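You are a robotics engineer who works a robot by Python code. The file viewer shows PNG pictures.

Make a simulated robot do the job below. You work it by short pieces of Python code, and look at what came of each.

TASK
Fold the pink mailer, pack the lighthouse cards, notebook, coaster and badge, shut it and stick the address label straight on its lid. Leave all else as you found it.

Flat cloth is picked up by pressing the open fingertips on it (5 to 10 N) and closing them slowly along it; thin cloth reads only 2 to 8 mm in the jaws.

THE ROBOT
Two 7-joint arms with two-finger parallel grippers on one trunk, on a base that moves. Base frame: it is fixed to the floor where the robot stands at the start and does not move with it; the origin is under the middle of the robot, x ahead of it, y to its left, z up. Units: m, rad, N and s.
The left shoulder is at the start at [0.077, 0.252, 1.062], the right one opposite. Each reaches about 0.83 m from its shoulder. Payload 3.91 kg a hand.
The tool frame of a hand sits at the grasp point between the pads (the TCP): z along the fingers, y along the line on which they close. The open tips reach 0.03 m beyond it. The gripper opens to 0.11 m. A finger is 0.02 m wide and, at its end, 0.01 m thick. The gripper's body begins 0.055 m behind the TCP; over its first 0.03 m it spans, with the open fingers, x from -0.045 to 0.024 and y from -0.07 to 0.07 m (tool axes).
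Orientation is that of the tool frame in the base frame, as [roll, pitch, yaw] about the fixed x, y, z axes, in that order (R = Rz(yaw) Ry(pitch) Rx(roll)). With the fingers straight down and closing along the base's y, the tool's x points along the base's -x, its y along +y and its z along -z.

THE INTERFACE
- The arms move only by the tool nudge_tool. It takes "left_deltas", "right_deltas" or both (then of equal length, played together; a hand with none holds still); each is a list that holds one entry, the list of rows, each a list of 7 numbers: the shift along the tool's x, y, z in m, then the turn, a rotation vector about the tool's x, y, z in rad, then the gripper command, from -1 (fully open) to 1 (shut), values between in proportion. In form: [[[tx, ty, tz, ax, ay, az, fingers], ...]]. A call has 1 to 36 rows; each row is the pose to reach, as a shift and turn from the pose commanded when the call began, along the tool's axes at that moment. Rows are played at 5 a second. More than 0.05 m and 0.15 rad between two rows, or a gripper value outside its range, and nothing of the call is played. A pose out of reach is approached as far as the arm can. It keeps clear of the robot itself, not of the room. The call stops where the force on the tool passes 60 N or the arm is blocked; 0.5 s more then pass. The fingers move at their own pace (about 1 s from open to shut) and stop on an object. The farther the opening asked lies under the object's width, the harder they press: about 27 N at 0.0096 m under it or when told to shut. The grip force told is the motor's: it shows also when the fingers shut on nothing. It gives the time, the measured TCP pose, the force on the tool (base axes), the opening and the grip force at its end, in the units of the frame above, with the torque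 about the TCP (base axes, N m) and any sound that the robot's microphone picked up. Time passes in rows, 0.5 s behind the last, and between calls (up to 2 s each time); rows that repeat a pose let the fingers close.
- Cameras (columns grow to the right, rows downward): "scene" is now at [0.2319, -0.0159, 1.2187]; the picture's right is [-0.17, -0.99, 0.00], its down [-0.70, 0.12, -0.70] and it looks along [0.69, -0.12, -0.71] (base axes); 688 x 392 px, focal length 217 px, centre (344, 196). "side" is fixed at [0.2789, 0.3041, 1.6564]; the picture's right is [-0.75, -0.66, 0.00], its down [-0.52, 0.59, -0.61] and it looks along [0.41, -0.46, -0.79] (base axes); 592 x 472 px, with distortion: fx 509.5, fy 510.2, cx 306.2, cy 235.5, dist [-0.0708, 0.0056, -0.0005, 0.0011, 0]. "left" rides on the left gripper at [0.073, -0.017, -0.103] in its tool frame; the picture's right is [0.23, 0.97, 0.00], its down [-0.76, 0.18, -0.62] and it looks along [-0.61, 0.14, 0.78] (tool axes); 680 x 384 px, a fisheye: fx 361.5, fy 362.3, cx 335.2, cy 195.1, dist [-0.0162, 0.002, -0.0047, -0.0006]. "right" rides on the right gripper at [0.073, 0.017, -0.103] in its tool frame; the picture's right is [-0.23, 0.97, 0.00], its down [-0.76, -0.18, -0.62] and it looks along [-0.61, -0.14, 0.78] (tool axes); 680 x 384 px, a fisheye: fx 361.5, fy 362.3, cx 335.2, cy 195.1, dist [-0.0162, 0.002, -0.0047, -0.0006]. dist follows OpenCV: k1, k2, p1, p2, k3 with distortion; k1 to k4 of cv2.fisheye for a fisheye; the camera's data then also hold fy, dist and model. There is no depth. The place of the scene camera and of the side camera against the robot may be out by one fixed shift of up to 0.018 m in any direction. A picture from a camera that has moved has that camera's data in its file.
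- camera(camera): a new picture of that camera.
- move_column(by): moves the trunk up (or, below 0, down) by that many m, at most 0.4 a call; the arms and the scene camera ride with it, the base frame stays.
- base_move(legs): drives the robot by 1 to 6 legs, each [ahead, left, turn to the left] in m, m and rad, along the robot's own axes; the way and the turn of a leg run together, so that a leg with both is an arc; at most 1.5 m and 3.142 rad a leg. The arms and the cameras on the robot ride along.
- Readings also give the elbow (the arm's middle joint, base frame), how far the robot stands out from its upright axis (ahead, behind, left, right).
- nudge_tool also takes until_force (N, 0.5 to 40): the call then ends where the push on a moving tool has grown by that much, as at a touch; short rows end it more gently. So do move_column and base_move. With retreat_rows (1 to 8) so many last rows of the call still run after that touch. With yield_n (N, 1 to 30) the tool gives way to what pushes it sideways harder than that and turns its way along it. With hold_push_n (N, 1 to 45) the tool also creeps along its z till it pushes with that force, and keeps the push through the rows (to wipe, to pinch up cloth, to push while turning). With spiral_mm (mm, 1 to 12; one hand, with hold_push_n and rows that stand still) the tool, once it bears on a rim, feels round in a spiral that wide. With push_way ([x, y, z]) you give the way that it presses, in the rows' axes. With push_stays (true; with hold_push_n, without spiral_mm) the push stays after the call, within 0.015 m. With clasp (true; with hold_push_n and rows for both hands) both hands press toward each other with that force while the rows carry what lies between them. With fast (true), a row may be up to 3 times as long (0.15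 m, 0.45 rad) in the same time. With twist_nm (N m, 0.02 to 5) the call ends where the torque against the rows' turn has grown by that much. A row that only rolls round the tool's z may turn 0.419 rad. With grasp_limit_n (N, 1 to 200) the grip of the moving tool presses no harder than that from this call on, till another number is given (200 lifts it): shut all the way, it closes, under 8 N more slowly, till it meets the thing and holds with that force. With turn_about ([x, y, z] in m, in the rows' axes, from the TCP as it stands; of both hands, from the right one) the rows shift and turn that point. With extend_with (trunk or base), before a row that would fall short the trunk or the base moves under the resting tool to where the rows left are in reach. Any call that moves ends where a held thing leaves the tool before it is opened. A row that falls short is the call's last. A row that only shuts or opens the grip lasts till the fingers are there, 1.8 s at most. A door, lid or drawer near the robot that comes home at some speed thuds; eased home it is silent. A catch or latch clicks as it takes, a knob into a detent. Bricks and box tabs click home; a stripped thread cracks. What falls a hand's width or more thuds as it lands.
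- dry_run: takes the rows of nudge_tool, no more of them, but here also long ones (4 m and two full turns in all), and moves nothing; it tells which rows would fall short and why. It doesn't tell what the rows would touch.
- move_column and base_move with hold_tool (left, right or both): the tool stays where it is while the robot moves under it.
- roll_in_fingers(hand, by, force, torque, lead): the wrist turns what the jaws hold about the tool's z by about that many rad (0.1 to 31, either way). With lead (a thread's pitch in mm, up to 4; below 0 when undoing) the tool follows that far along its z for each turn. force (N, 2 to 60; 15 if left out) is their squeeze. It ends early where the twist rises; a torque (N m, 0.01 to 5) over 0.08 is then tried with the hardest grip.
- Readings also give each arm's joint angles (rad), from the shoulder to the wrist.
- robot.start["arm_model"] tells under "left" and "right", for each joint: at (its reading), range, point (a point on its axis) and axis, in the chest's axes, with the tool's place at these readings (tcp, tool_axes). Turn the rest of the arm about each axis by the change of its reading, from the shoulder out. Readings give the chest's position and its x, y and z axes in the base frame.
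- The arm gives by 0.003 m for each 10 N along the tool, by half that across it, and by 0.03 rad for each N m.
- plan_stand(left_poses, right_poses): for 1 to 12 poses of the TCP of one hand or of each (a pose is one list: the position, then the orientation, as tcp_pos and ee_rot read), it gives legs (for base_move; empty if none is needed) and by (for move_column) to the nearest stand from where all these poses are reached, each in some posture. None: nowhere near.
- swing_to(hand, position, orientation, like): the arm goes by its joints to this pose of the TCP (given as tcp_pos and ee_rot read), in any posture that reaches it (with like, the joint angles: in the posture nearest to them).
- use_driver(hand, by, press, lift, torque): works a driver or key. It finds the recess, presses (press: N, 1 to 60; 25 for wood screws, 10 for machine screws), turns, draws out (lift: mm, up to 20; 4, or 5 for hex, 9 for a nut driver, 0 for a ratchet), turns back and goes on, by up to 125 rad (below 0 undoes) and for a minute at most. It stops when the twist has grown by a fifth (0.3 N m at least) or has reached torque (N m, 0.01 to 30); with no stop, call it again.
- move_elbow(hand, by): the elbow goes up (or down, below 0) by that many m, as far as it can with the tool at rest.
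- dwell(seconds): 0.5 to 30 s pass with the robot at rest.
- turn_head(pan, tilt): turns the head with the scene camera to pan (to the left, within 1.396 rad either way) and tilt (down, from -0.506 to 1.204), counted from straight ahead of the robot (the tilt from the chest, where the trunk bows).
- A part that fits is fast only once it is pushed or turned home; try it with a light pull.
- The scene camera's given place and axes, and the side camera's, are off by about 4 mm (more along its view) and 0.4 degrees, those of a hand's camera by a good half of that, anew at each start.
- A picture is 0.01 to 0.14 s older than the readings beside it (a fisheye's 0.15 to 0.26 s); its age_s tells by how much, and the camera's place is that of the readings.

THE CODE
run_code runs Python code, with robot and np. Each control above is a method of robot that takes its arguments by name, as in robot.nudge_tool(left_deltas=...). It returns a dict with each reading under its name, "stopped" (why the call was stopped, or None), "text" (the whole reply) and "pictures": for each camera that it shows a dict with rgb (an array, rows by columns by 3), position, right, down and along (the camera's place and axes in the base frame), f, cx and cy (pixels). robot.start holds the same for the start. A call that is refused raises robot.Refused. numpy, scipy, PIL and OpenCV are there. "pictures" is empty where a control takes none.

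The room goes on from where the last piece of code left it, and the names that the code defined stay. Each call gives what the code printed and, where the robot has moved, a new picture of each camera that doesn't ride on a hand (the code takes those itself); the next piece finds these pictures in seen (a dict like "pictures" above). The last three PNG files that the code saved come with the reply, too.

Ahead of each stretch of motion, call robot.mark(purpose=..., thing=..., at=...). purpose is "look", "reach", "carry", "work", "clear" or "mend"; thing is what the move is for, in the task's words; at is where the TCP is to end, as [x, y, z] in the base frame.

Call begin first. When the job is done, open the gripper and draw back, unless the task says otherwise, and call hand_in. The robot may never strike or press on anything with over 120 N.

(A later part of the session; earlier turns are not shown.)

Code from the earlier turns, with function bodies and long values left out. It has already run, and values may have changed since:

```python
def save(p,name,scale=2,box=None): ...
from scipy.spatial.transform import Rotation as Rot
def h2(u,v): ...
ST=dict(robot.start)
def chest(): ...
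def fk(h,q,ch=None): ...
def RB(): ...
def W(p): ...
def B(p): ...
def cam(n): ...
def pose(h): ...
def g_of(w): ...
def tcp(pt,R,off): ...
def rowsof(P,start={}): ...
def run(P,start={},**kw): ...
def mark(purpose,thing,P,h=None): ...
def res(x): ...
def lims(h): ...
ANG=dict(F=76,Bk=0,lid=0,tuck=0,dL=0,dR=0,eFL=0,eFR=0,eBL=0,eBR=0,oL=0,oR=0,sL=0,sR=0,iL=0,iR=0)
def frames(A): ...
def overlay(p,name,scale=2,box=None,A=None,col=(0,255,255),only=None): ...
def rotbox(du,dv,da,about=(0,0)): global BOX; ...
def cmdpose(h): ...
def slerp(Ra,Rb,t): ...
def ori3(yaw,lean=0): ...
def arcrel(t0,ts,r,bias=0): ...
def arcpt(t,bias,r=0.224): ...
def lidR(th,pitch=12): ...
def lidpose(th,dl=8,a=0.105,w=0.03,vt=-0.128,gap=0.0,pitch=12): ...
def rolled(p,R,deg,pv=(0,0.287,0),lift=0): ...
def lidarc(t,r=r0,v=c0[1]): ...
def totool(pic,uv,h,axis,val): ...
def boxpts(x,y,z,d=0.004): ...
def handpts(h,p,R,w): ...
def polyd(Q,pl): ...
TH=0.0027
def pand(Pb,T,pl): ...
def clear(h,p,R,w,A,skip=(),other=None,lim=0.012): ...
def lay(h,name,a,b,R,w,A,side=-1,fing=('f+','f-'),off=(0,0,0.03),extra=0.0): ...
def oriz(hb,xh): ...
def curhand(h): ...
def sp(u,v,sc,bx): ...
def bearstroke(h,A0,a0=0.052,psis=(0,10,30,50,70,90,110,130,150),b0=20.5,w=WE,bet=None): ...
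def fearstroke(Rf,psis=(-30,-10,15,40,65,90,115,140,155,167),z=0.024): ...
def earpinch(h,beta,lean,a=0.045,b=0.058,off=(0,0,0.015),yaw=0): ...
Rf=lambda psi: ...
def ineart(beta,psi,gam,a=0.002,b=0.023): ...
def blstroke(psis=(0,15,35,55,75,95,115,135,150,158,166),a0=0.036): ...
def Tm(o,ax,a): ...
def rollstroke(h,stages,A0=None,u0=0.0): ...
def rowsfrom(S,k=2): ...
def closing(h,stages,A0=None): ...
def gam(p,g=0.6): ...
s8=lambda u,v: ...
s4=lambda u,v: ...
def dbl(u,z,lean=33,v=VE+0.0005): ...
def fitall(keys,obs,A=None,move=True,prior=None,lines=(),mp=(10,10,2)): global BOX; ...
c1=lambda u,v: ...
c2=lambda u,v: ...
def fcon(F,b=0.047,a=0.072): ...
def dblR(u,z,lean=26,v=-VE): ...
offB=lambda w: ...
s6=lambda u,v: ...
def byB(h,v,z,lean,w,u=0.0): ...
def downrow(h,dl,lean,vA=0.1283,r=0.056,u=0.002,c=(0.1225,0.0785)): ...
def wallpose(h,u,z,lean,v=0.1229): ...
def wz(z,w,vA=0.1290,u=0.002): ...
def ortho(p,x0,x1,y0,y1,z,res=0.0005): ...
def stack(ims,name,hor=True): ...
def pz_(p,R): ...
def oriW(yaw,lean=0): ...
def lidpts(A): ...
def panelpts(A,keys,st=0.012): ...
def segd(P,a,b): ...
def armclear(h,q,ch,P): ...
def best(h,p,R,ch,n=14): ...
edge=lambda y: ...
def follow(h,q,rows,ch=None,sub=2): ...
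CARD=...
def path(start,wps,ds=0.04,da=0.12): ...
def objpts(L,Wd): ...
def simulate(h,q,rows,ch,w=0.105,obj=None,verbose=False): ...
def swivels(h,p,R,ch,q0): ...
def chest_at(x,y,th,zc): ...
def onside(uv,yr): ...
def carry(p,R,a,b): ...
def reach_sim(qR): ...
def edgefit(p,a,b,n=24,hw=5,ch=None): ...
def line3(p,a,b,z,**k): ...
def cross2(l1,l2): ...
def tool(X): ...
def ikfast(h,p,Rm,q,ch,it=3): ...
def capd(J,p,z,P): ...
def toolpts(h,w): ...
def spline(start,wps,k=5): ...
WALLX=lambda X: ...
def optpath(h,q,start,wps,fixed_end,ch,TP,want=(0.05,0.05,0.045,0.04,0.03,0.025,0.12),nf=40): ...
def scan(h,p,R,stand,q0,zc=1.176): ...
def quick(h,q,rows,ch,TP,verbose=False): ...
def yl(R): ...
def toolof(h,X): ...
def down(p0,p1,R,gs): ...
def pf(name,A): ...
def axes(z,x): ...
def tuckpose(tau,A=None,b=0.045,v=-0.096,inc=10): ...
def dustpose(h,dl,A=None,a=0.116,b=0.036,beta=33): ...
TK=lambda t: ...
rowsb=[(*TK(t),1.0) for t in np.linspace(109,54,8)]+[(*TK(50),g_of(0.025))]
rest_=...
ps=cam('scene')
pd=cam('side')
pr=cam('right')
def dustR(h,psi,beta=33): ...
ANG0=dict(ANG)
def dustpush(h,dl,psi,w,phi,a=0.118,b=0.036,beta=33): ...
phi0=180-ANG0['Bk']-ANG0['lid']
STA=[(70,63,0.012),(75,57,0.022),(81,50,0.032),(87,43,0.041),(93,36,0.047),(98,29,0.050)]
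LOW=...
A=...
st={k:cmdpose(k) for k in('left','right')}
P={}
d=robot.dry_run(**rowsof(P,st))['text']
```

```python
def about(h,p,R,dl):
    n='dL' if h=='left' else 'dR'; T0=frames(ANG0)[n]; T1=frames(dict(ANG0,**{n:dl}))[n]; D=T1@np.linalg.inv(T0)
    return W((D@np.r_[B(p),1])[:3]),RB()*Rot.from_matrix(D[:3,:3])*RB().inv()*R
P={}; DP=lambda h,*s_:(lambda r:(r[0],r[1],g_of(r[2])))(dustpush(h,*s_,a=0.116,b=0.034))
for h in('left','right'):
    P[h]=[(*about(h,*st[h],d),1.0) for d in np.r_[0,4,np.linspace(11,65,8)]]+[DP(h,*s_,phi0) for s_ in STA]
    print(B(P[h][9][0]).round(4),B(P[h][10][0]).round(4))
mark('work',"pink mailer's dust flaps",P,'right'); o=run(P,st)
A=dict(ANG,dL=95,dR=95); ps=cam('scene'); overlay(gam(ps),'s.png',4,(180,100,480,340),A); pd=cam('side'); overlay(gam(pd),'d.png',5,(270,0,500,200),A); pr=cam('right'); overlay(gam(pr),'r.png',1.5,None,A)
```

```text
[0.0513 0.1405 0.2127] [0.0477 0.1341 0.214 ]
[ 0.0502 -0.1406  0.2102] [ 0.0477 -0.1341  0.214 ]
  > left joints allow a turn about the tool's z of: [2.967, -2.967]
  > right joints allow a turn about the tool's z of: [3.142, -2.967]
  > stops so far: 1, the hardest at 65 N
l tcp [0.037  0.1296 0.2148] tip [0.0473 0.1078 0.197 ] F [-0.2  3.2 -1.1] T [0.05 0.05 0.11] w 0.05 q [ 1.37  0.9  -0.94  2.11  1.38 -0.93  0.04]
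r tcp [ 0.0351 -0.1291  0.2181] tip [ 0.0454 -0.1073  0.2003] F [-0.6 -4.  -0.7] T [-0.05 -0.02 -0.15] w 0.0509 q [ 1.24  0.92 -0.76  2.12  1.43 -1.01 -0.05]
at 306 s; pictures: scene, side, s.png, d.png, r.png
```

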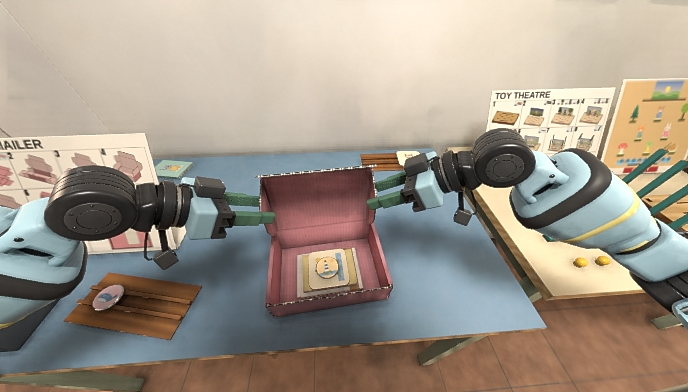

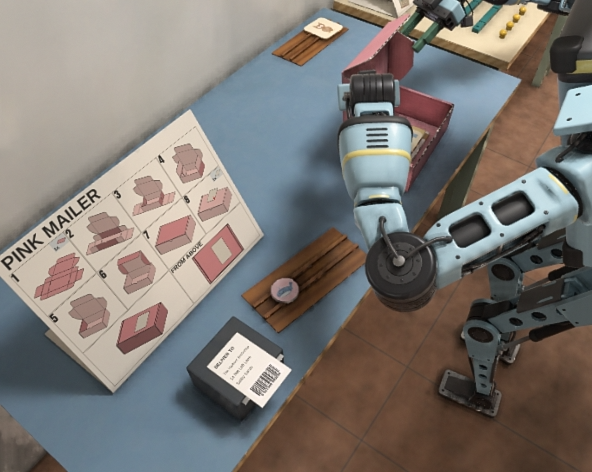

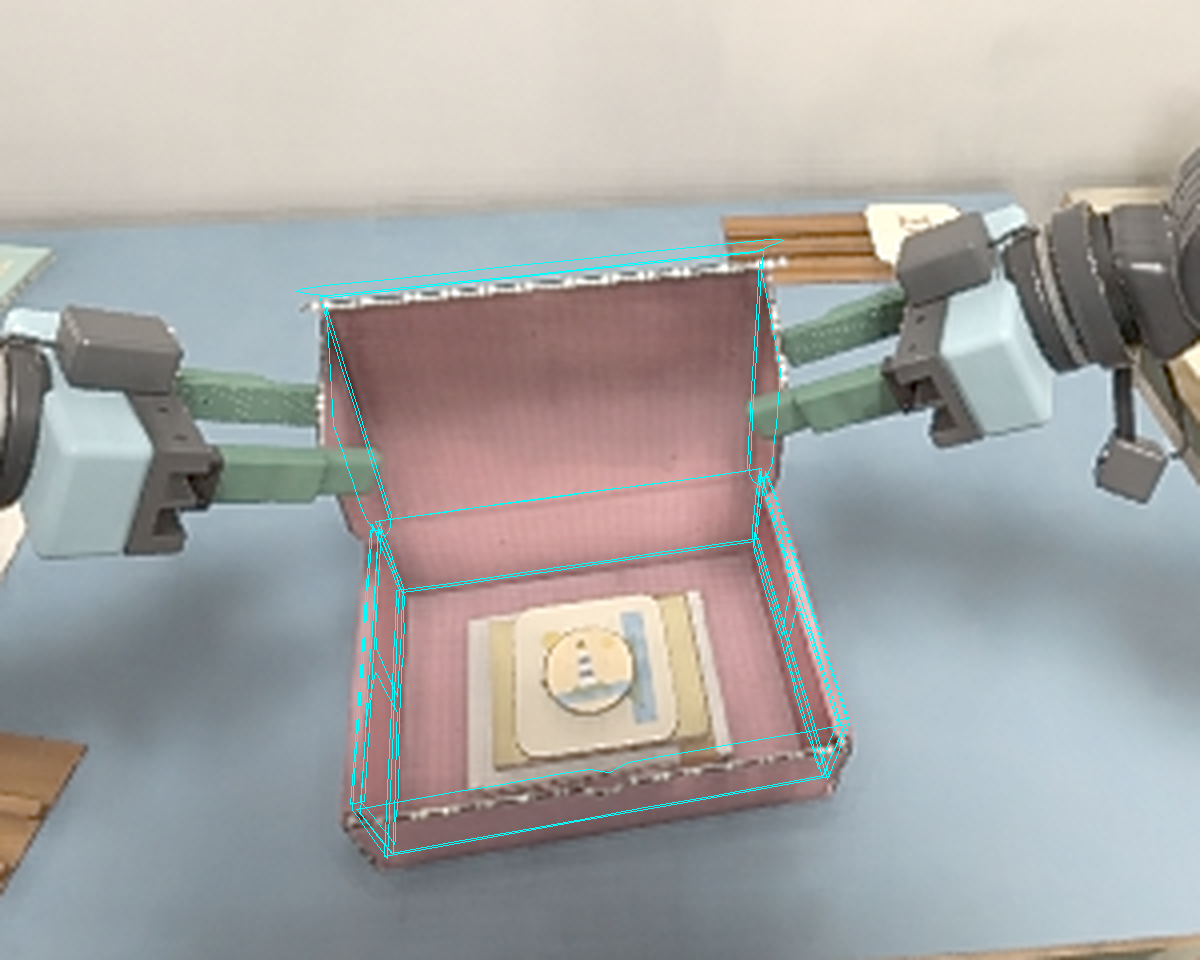

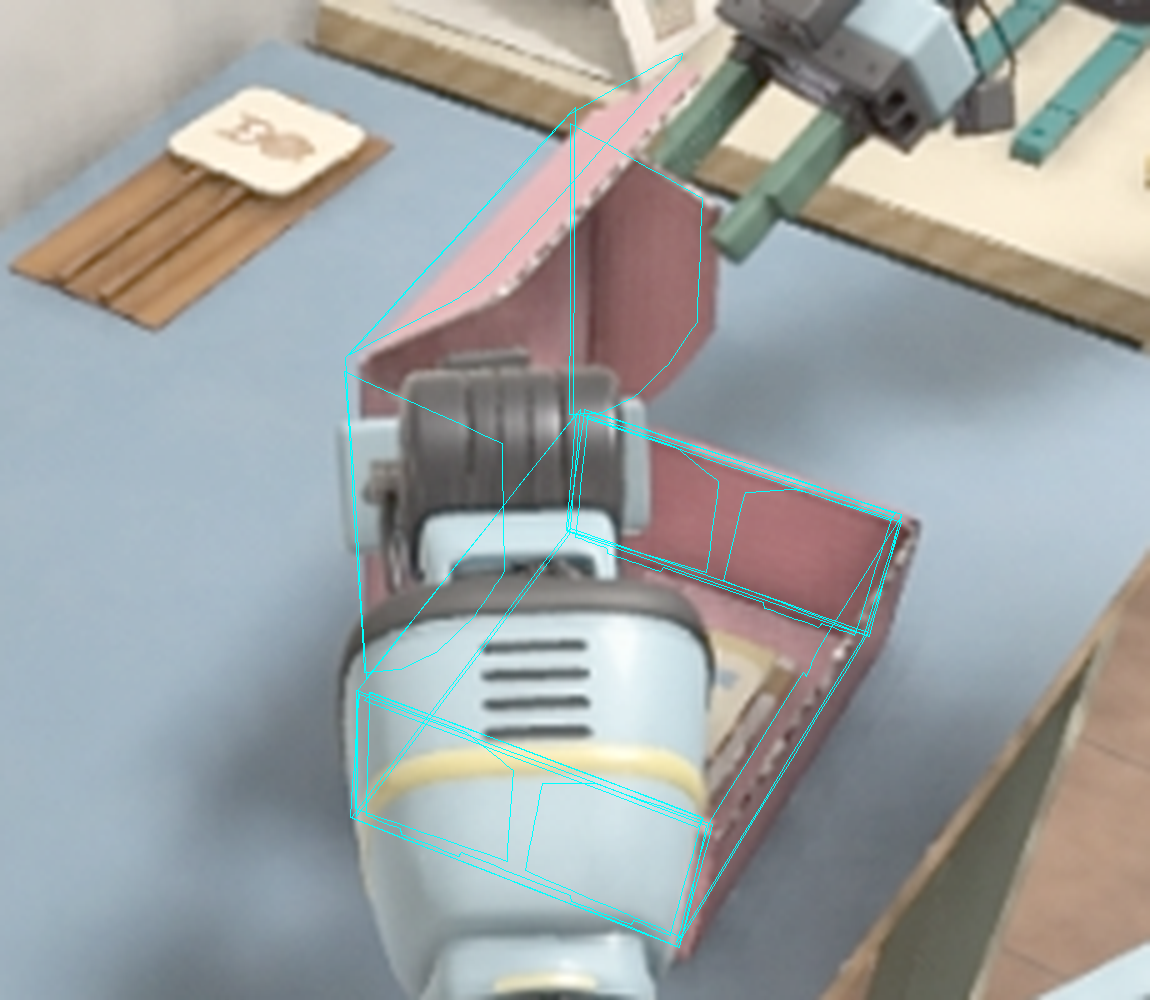

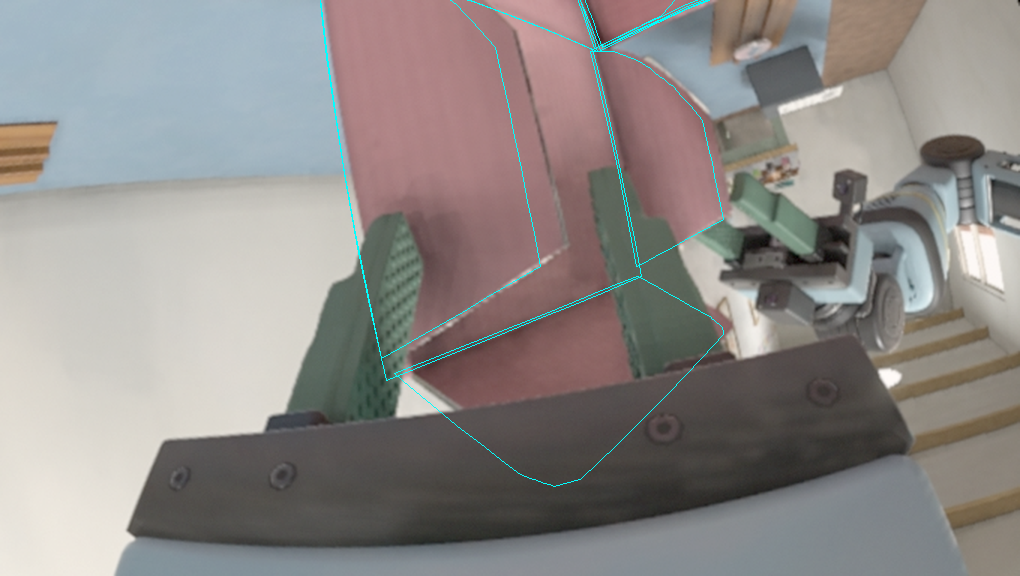

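```python
pl=cam('left')
s4_=lambda u,v:sp(u,v,4,(180,100)); d5=lambda u,v:sp(u,v,5,(270,0)); h15=lambda u,v:sp(u,v,1.5,(0,0))
obs=[(pr,('dR',0.134,-0.068),h15(568,245)),(pr,('dR',0.071,-0.068),h15(516,28)),(pr,('dL',0.134,0.068),h15(728,217)),
     (pd,('dR',0.134,-0.068),d5(718,210)),(pd,('dR',0.071,-0.068),d5(714,328)),(pd,('oR',-0.0845,-0.0765),d5(917,523)),(pd,('lid',0.1635,0.1145),d5(362,361)),
     (ps,('oL',-0.0845,0.0765),s4_(345,824)),(ps,('oR',-0.0845,-0.0765),s4_(849,738)),(ps,('base',-0.0835,0.1262),s4_(386,866)),(ps,('base',-0.0835,-0.1262),s4_(829,790))]
An,Bn=fitall(['lid','dL','dR'],obs,dict(ANG,dL=90,dR=90))
BOX=Bn; ANG.update(An)
for h,n in(('left','dL'),('right','dR')):
    p_,R_=pose(h); H=handpts(h,p_,R_,ST[h+'_width'])['f+' if h=='left' else 'f-']; T=frames(ANG)[n]; L=(H-T[:3,3])@T[:3,:3]; i=L[:,2].argmax(); print(h,L[i].round(4))
overlay(gam(pl),'l.png',2); overlay(gam(pr),'r.png',2); overlay(gam(ps),'s.png',4,(180,100,480,340))
```

```text
{'lid': -2.0, 'dL': 106.2, 'dR': 94.0, 'du': -4.7, 'dv': 1.2, 'da': -0.3} [ 1.5  3.1 -0.3 -0.5 -0.4 -2.1  1.  -0.4 -0.3  0.6 -1.2 -0.6  0.8  0.7  0.8 -1.2 -0.1 -0.8 -1.2 -0.3  0.2 -0.9 -0.5  0.1 -0.2]
left [ 0.1252  0.021  -0.0076]
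right [ 0.1284 -0.0221 -0.0042]
at 306 s; pictures: l.png, r.png, s.png
```

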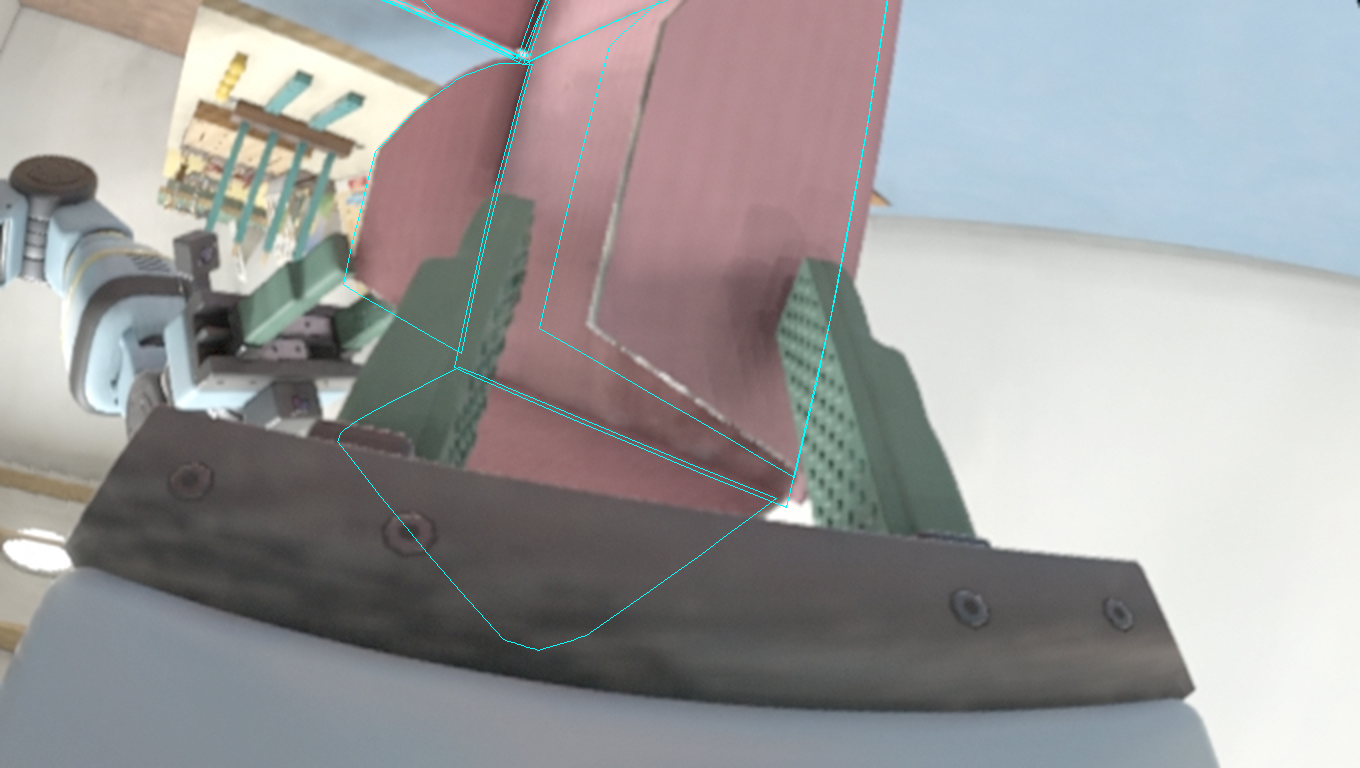

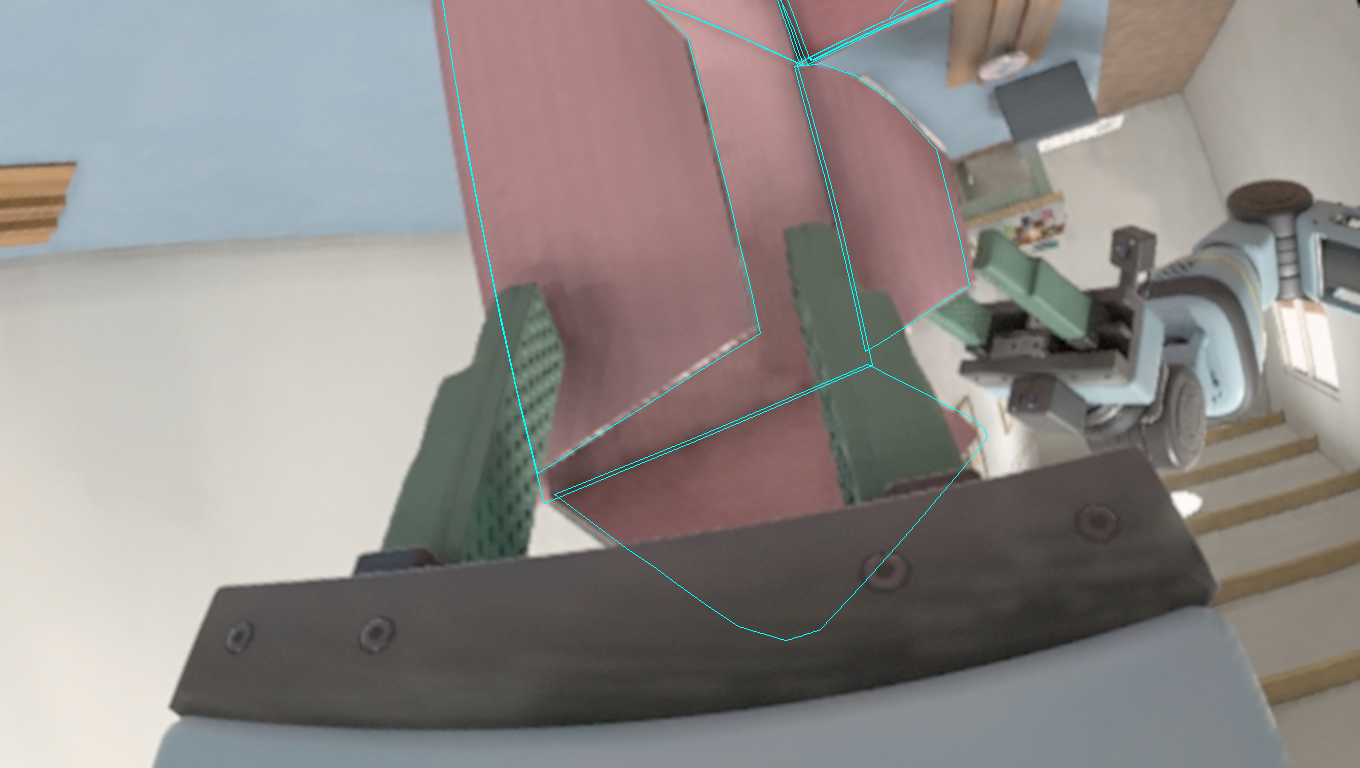

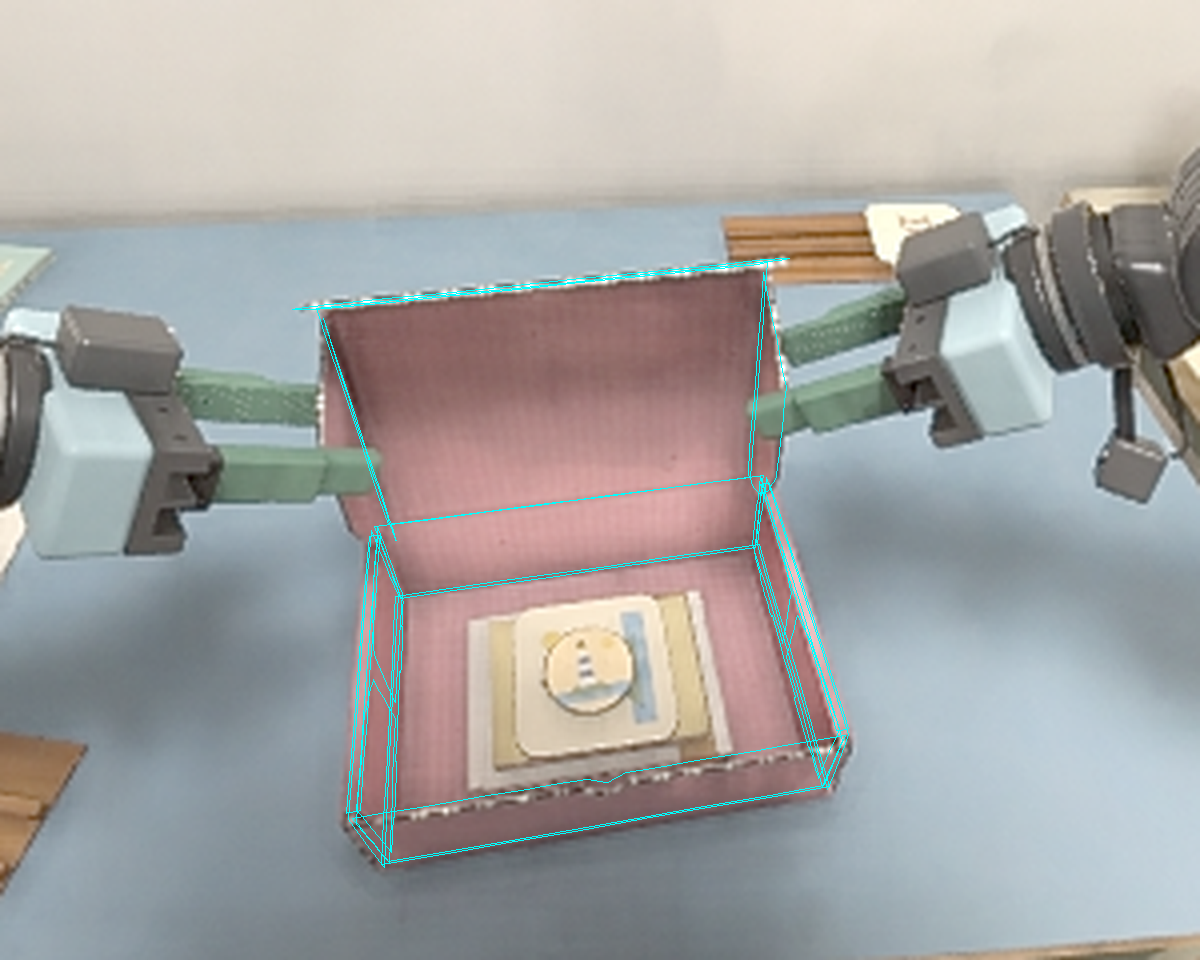

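```python
obs2=obs+[(pl,('dL',0.134,0.068,-TH/2),h2(591,324)),(pl,('dL',0.071,0.068,-TH/2),h2(663,22)),(ps,('dL',0.071,0.068,-TH/2),s4_(350,528)),(ps,('dL',0.134,0.068,-TH/2),s4_(320,440))]
obs2[0]=(pr,('dR',0.134,-0.068,-TH/2),h2(756,328)); obs2[1]=(pr,('dR',0.071,-0.068,-TH/2),h2(687,38))
An,Bn=fitall(['lid','dL','dR'],obs2,dict(ANG,dL=90,dR=90))
BOX=Bn; ANG.update(An); CON={}
for h,n in(('left','dL'),('right','dR')):
    p_,R_=pose(h); H=handpts(h,p_,R_,ST[h+'_width'])['f+' if h=='left' else 'f-']; T=frames(ANG)[n]; L=(H-T[:3,3])@T[:3,:3]; i=L[:,2].argmax(); print(h,L[i].round(4),H[i].round(4))
overlay(gam(pl),'l.png',2); overlay(gam(ps),'s.png',4,(180,100,480,340))
```

```text
{'lid': -1.3, 'dL': 89.8, 'dR': 96.3, 'du': 2.9, 'dv': -0.5, 'da': -0.7} [ 1.9  0.9 -1.2 -1.   3.8 -3.5  0.6  0.2 -1.   1.1 -1.8 -0.7  0.2 -0.2  0.8 -3.6 -0.5 -1.4 -1.3 -2.5 -0.1 -1.5 -2.5  6.1  0.7  1.4  0.2  0.3 -0.7  0.4  0.3
 -0.1 -0.3]
left [ 0.1251  0.0247 -0.0029] [0.0723 0.1161 0.2023]
right [ 0.1285 -0.0222 -0.0036] [ 0.0749 -0.1143  0.2056]
at 306 s; pictures: l.png, s.png
```

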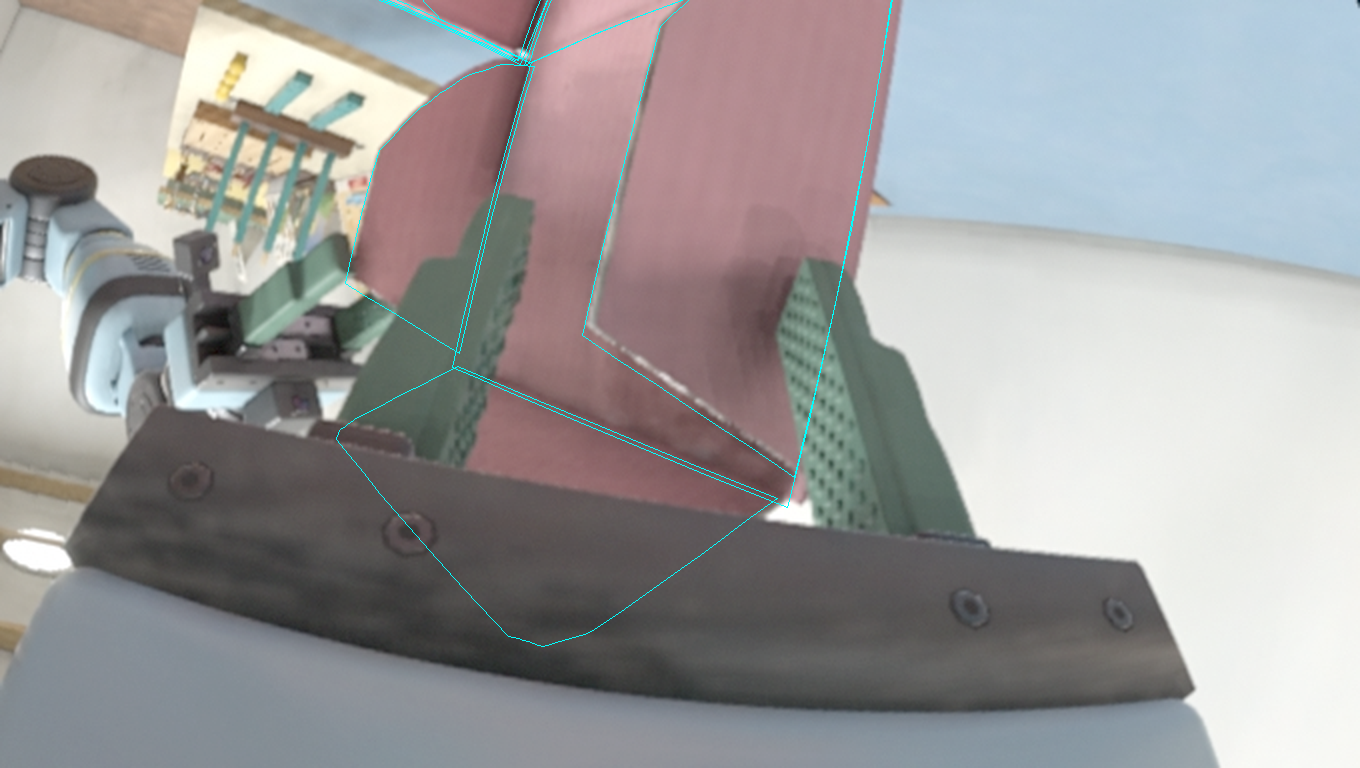

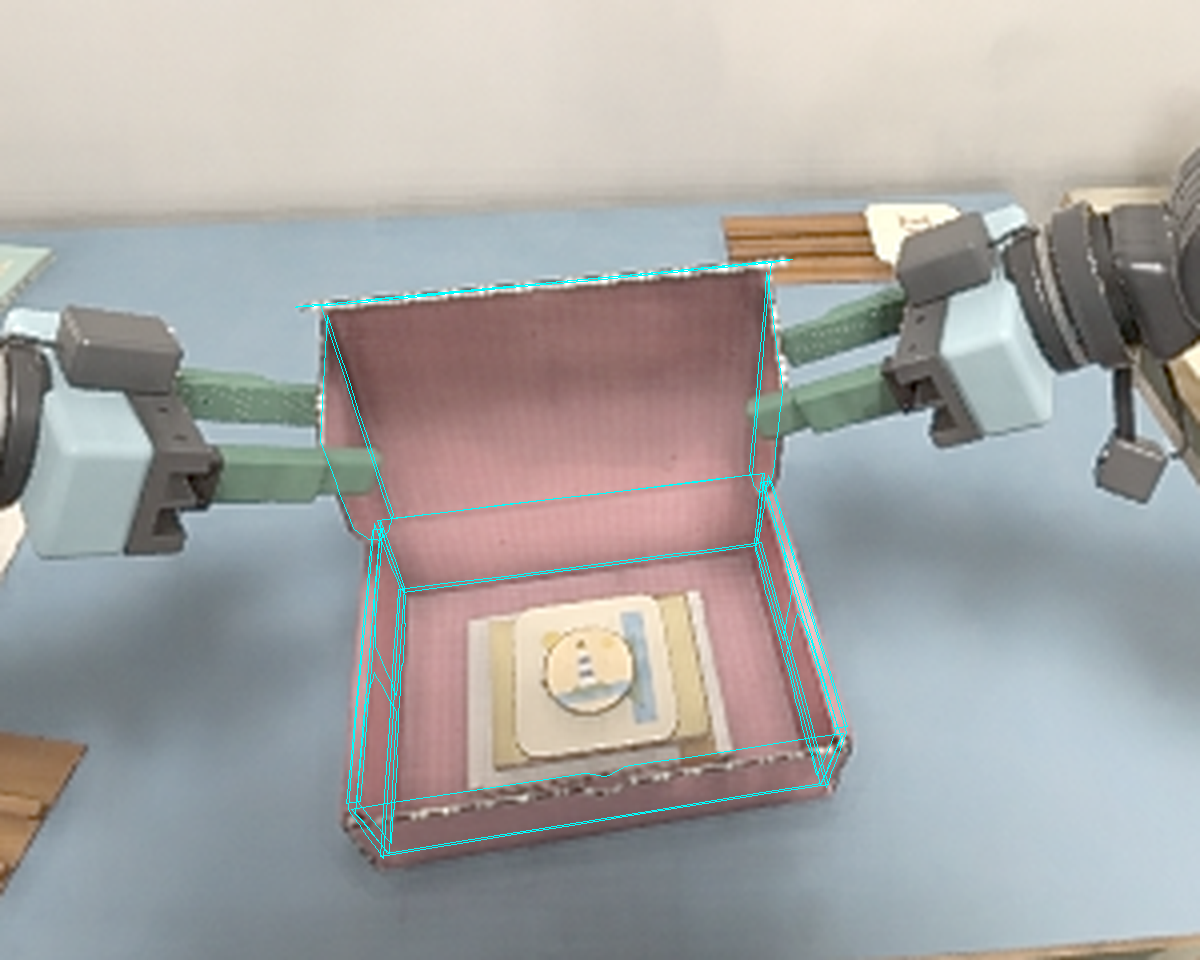

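```python
rotbox(-0.004,0.001,np.radians(0.5)); ANG.update(lid=-3.2,dL=89,dR=92); phi1=180-ANG['Bk']-ANG['lid']
st={k:cmdpose(k) for k in('left','right')}; ANG0=dict(ANG); P={}; CT={}
LOW=[(27,0.05,93,0.5),(23,0.05,87,1),(19,0.05,79,1),(15,0.049,70,1),(12,0.048,61,1),(10,0.046,52,1),(8,0.045,43,1),(7,0.045,35,1),(7,0.045,29,1),(7,0.045,26,1)]
for h in('left','right'):
    s=1 if h=='left' else -1; p_,R_=st[h]; w0=ST[h+'_width']
    off=lambda w,s=s:np.array([-0.0095,s*(w/2+0.001),0.0295]); c=B(p_+R_.apply(off(w0))); T=frames(ANG)['lid']; cl=T[:3,:3].T@(c-T[:3,3]); CT[h]=cl; print(h,c.round(4),cl.round(4))
    P[h]=[]
    for psi,w,phi,f in LOW:
        A=dict(ANG,lid=180-phi-ANG['Bk'],dL=93,dR=93); T=frames(A)['lid']; R_=dustR(h,psi); pt=T[:3,:3]@(cl-[0,s*0.0013*f,0])+T[:3,3]
        P[h].append((tcp(W(pt),R_,off(w)),R_,g_of(w)))
    print(clear(h,*P[h][-1][:2],0.045,A,lim=0.014))
print(robot.dry_run(**rowsof(P,st))['text'])
P1={h:P[h][:5] for h in P}; mark('work',"pink mailer's lid",P1,'right'); o=run(P1,st)
A=dict(ANG,lid=180-61-87,dL=93,dR=93); ps=cam('scene'); overlay(gam(ps),'s.png',4,(180,100,480,340),A); pl=cam('left'); overlay(gam(pl),'l.png',1.5,None,A); pr=cam('right'); overlay(gam(pr),'r.png',1.5,None,A)
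```

```text
left [0.0779 0.1139 0.2026] [0.1251 0.1139 0.022 ]
{'f+/dL': 0, 'f-/tuck': 7}
right [ 0.0787 -0.1151  0.2057] [ 0.1282 -0.1151  0.0214]
{'f+/tuck': 6, 'f-/dR': 0}
every row is in reach
  > left joints allow a turn about the tool's z of: [2.443, -3.491]
  > right joints allow a turn about the tool's z of: [3.491, -2.443]
  > stops so far: 1, the hardest at 65 N
l tcp [-0.0244  0.1364  0.1865] tip [-0.0209  0.1117  0.1698] F [0.8 3.2 0.9] T [ 0.02 -0.05  0.1 ] w 0.0484 q [ 1.23  1.01 -0.92  2.17  1.72 -0.88 -0.45]
r tcp [-0.0247 -0.14    0.189 ] tip [-0.0212 -0.1154  0.1723] F [ 0.5 -2.3  0.7] T [ 0.03 -0.07 -0.11] w 0.0482 q [ 1.06  1.02 -0.7   2.18  1.74 -0.98 -0.49]
at 308 s; pictures: scene, side, s.png, l.png, r.png
```

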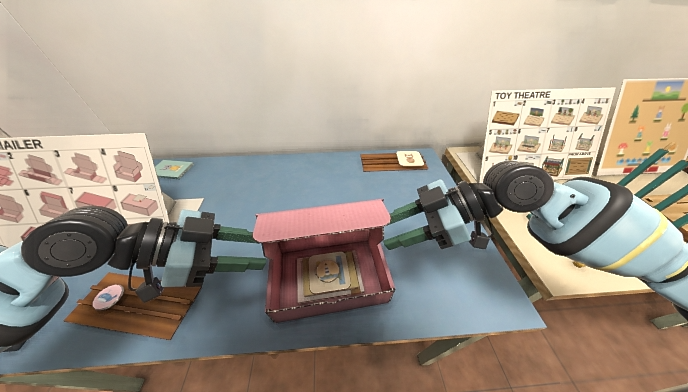

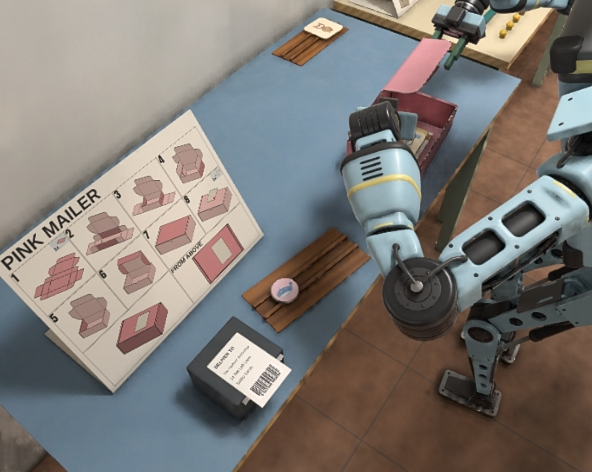

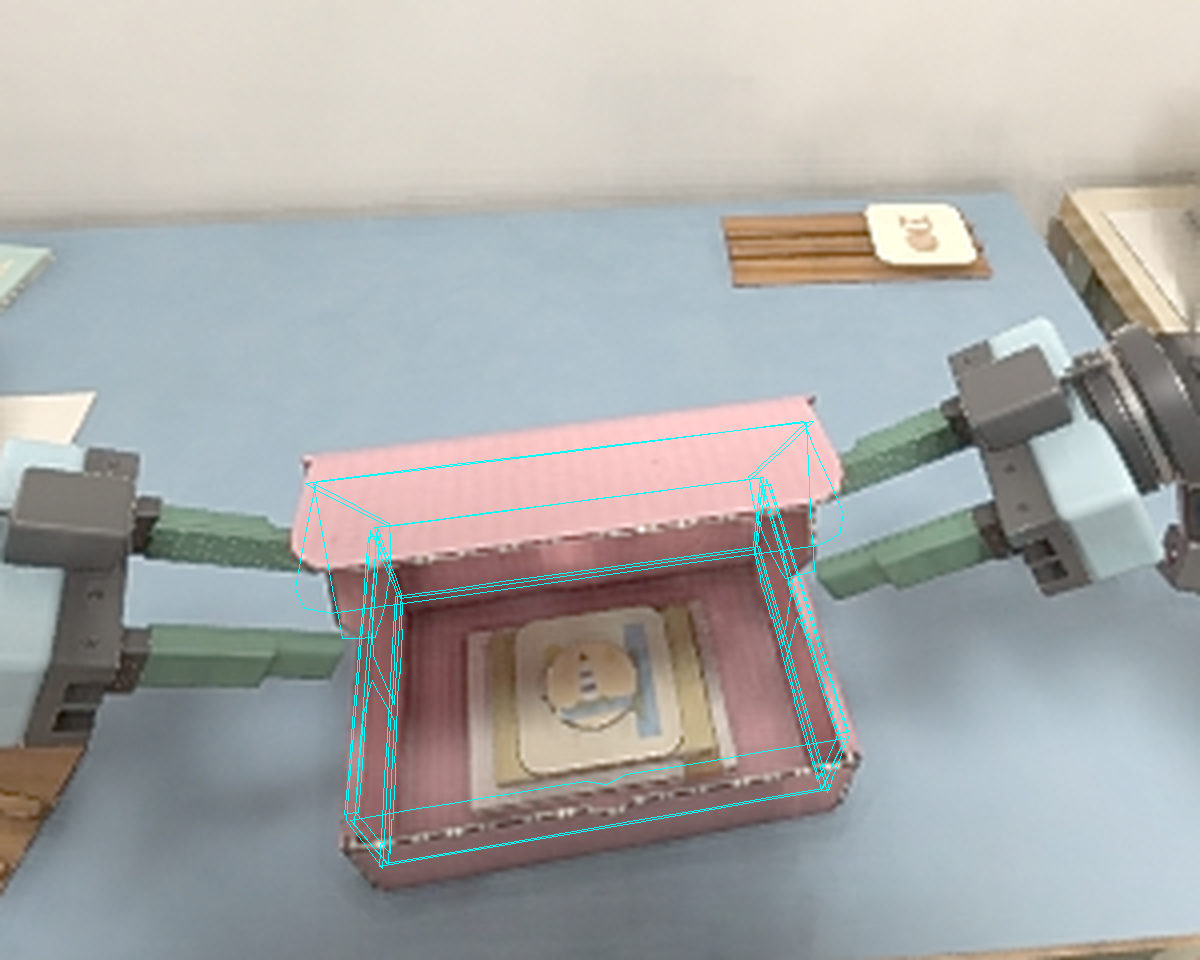

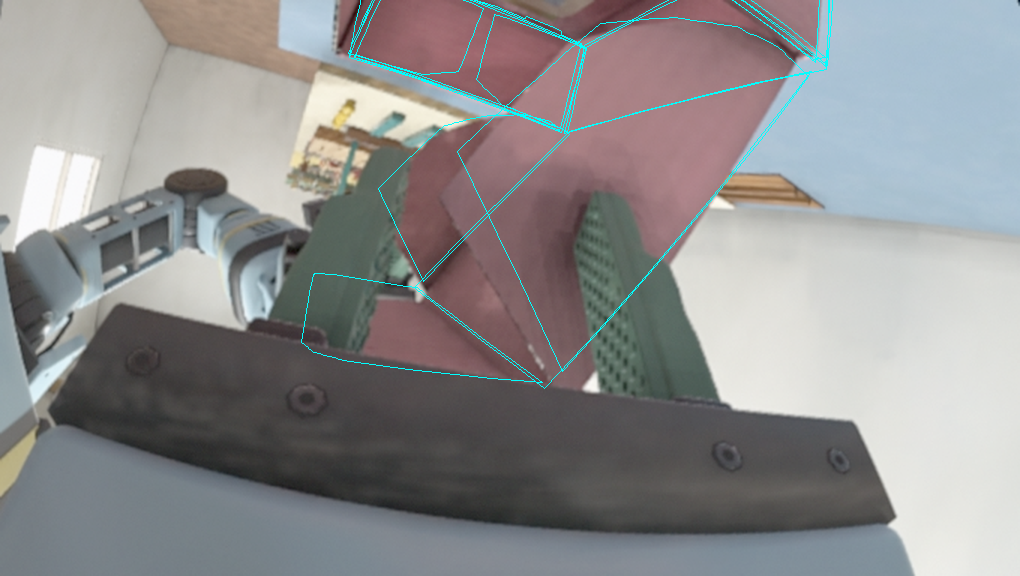

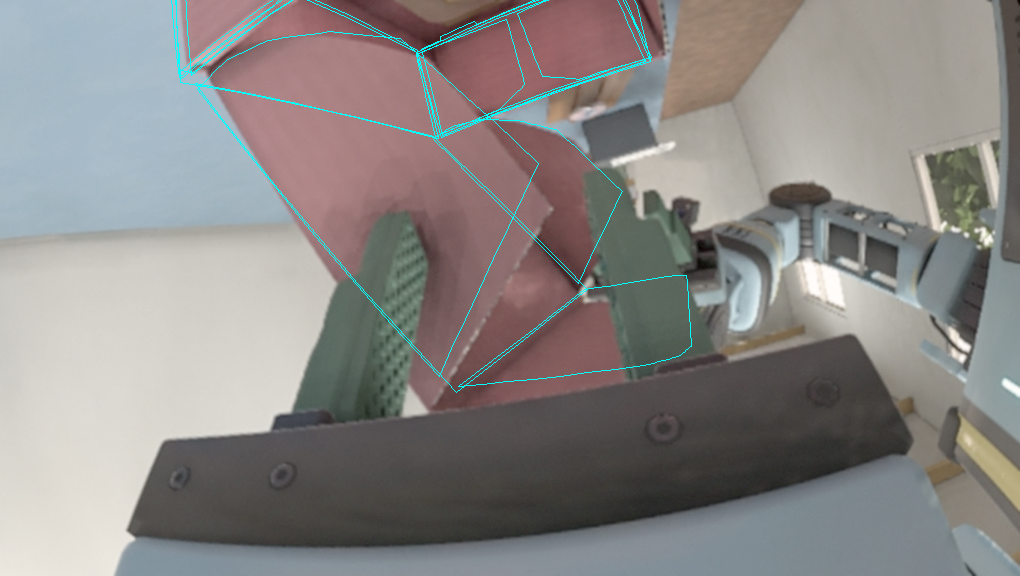

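```python
pd=cam('side')
obs=[(pl,('dL',0.134,0.068,-TH/2),h15(441,198)),(pr,('dR',0.134,-0.068,-TH/2),h15(552,208)),(pr,('dR',0.156,0,-TH/2),h15(435,405)),
     (ps,('oL',-0.0845,0.0765,-TH),s4_(342,848)),(ps,('oR',-0.0845,-0.0765,-TH),s4_(858,756)),(ps,('base',-0.0845,0.1275,-TH),s4_(385,888)),(ps,('base',-0.0845,-0.1275,-TH),s4_(838,806)),
     (ps,('lid',0.1635,0.1145,-TH/2),s4_(305,462)),(ps,('lid',0.1635,-0.1145,-TH/2),s4_(813,399)),(ps,('tuck',0.072,0,-TH/2),s4_(572,537)),
     (pl,('oR',-0.0845,-0.0765),h15(338,52)),(pr,('oL',-0.0845,0.0765),h15(664,52))]
An,Bn=fitall(['lid','dL','dR','tuck'],obs,dict(ANG,lid=25,dL=90,dR=90))
BOX=Bn; ANG.update(An)
for h,n in(('left','dL'),('right','dR')):
    p_,R_=pose(h); H=handpts(h,p_,R_,ST[h+'_width'])['f+' if h=='left' else 'f-']; T=frames(ANG)[n]; L=(H-T[:3,3])@T[:3,:3]; i=L[:,2].argmax(); print(h,L[i].round(4),H[i].round(4))
overlay(gam(pl),'l.png',2); overlay(gam(pr),'r.png',2); save(gam(ps,0.5),'s.png',8,(245,190,405,330))
```

```text
{'lid': 25.5, 'dL': 94.0, 'dR': 90.8, 'tuck': 54.7, 'du': -11.1, 'dv': -0.2, 'da': 0.0} [-0.3 -0.6  0.  -0.5 -2.4 -1.2 -0.8 -0.4  0.6  0.7 -1.9  1.2 -0.1  1.6 -0.9 -0.7 -0.2 -0.3  1.4 -0.2 -1.9  0.7  0.3  3.2 -1.1 -0.   0. ]
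left [ 0.1198  0.0283 -0.0004] [0.0157 0.1116 0.1757]
right [ 0.1222 -0.0276 -0.002 ] [ 0.0153 -0.1148  0.1781]
at 308 s; pictures: l.png, r.png, s.png
```

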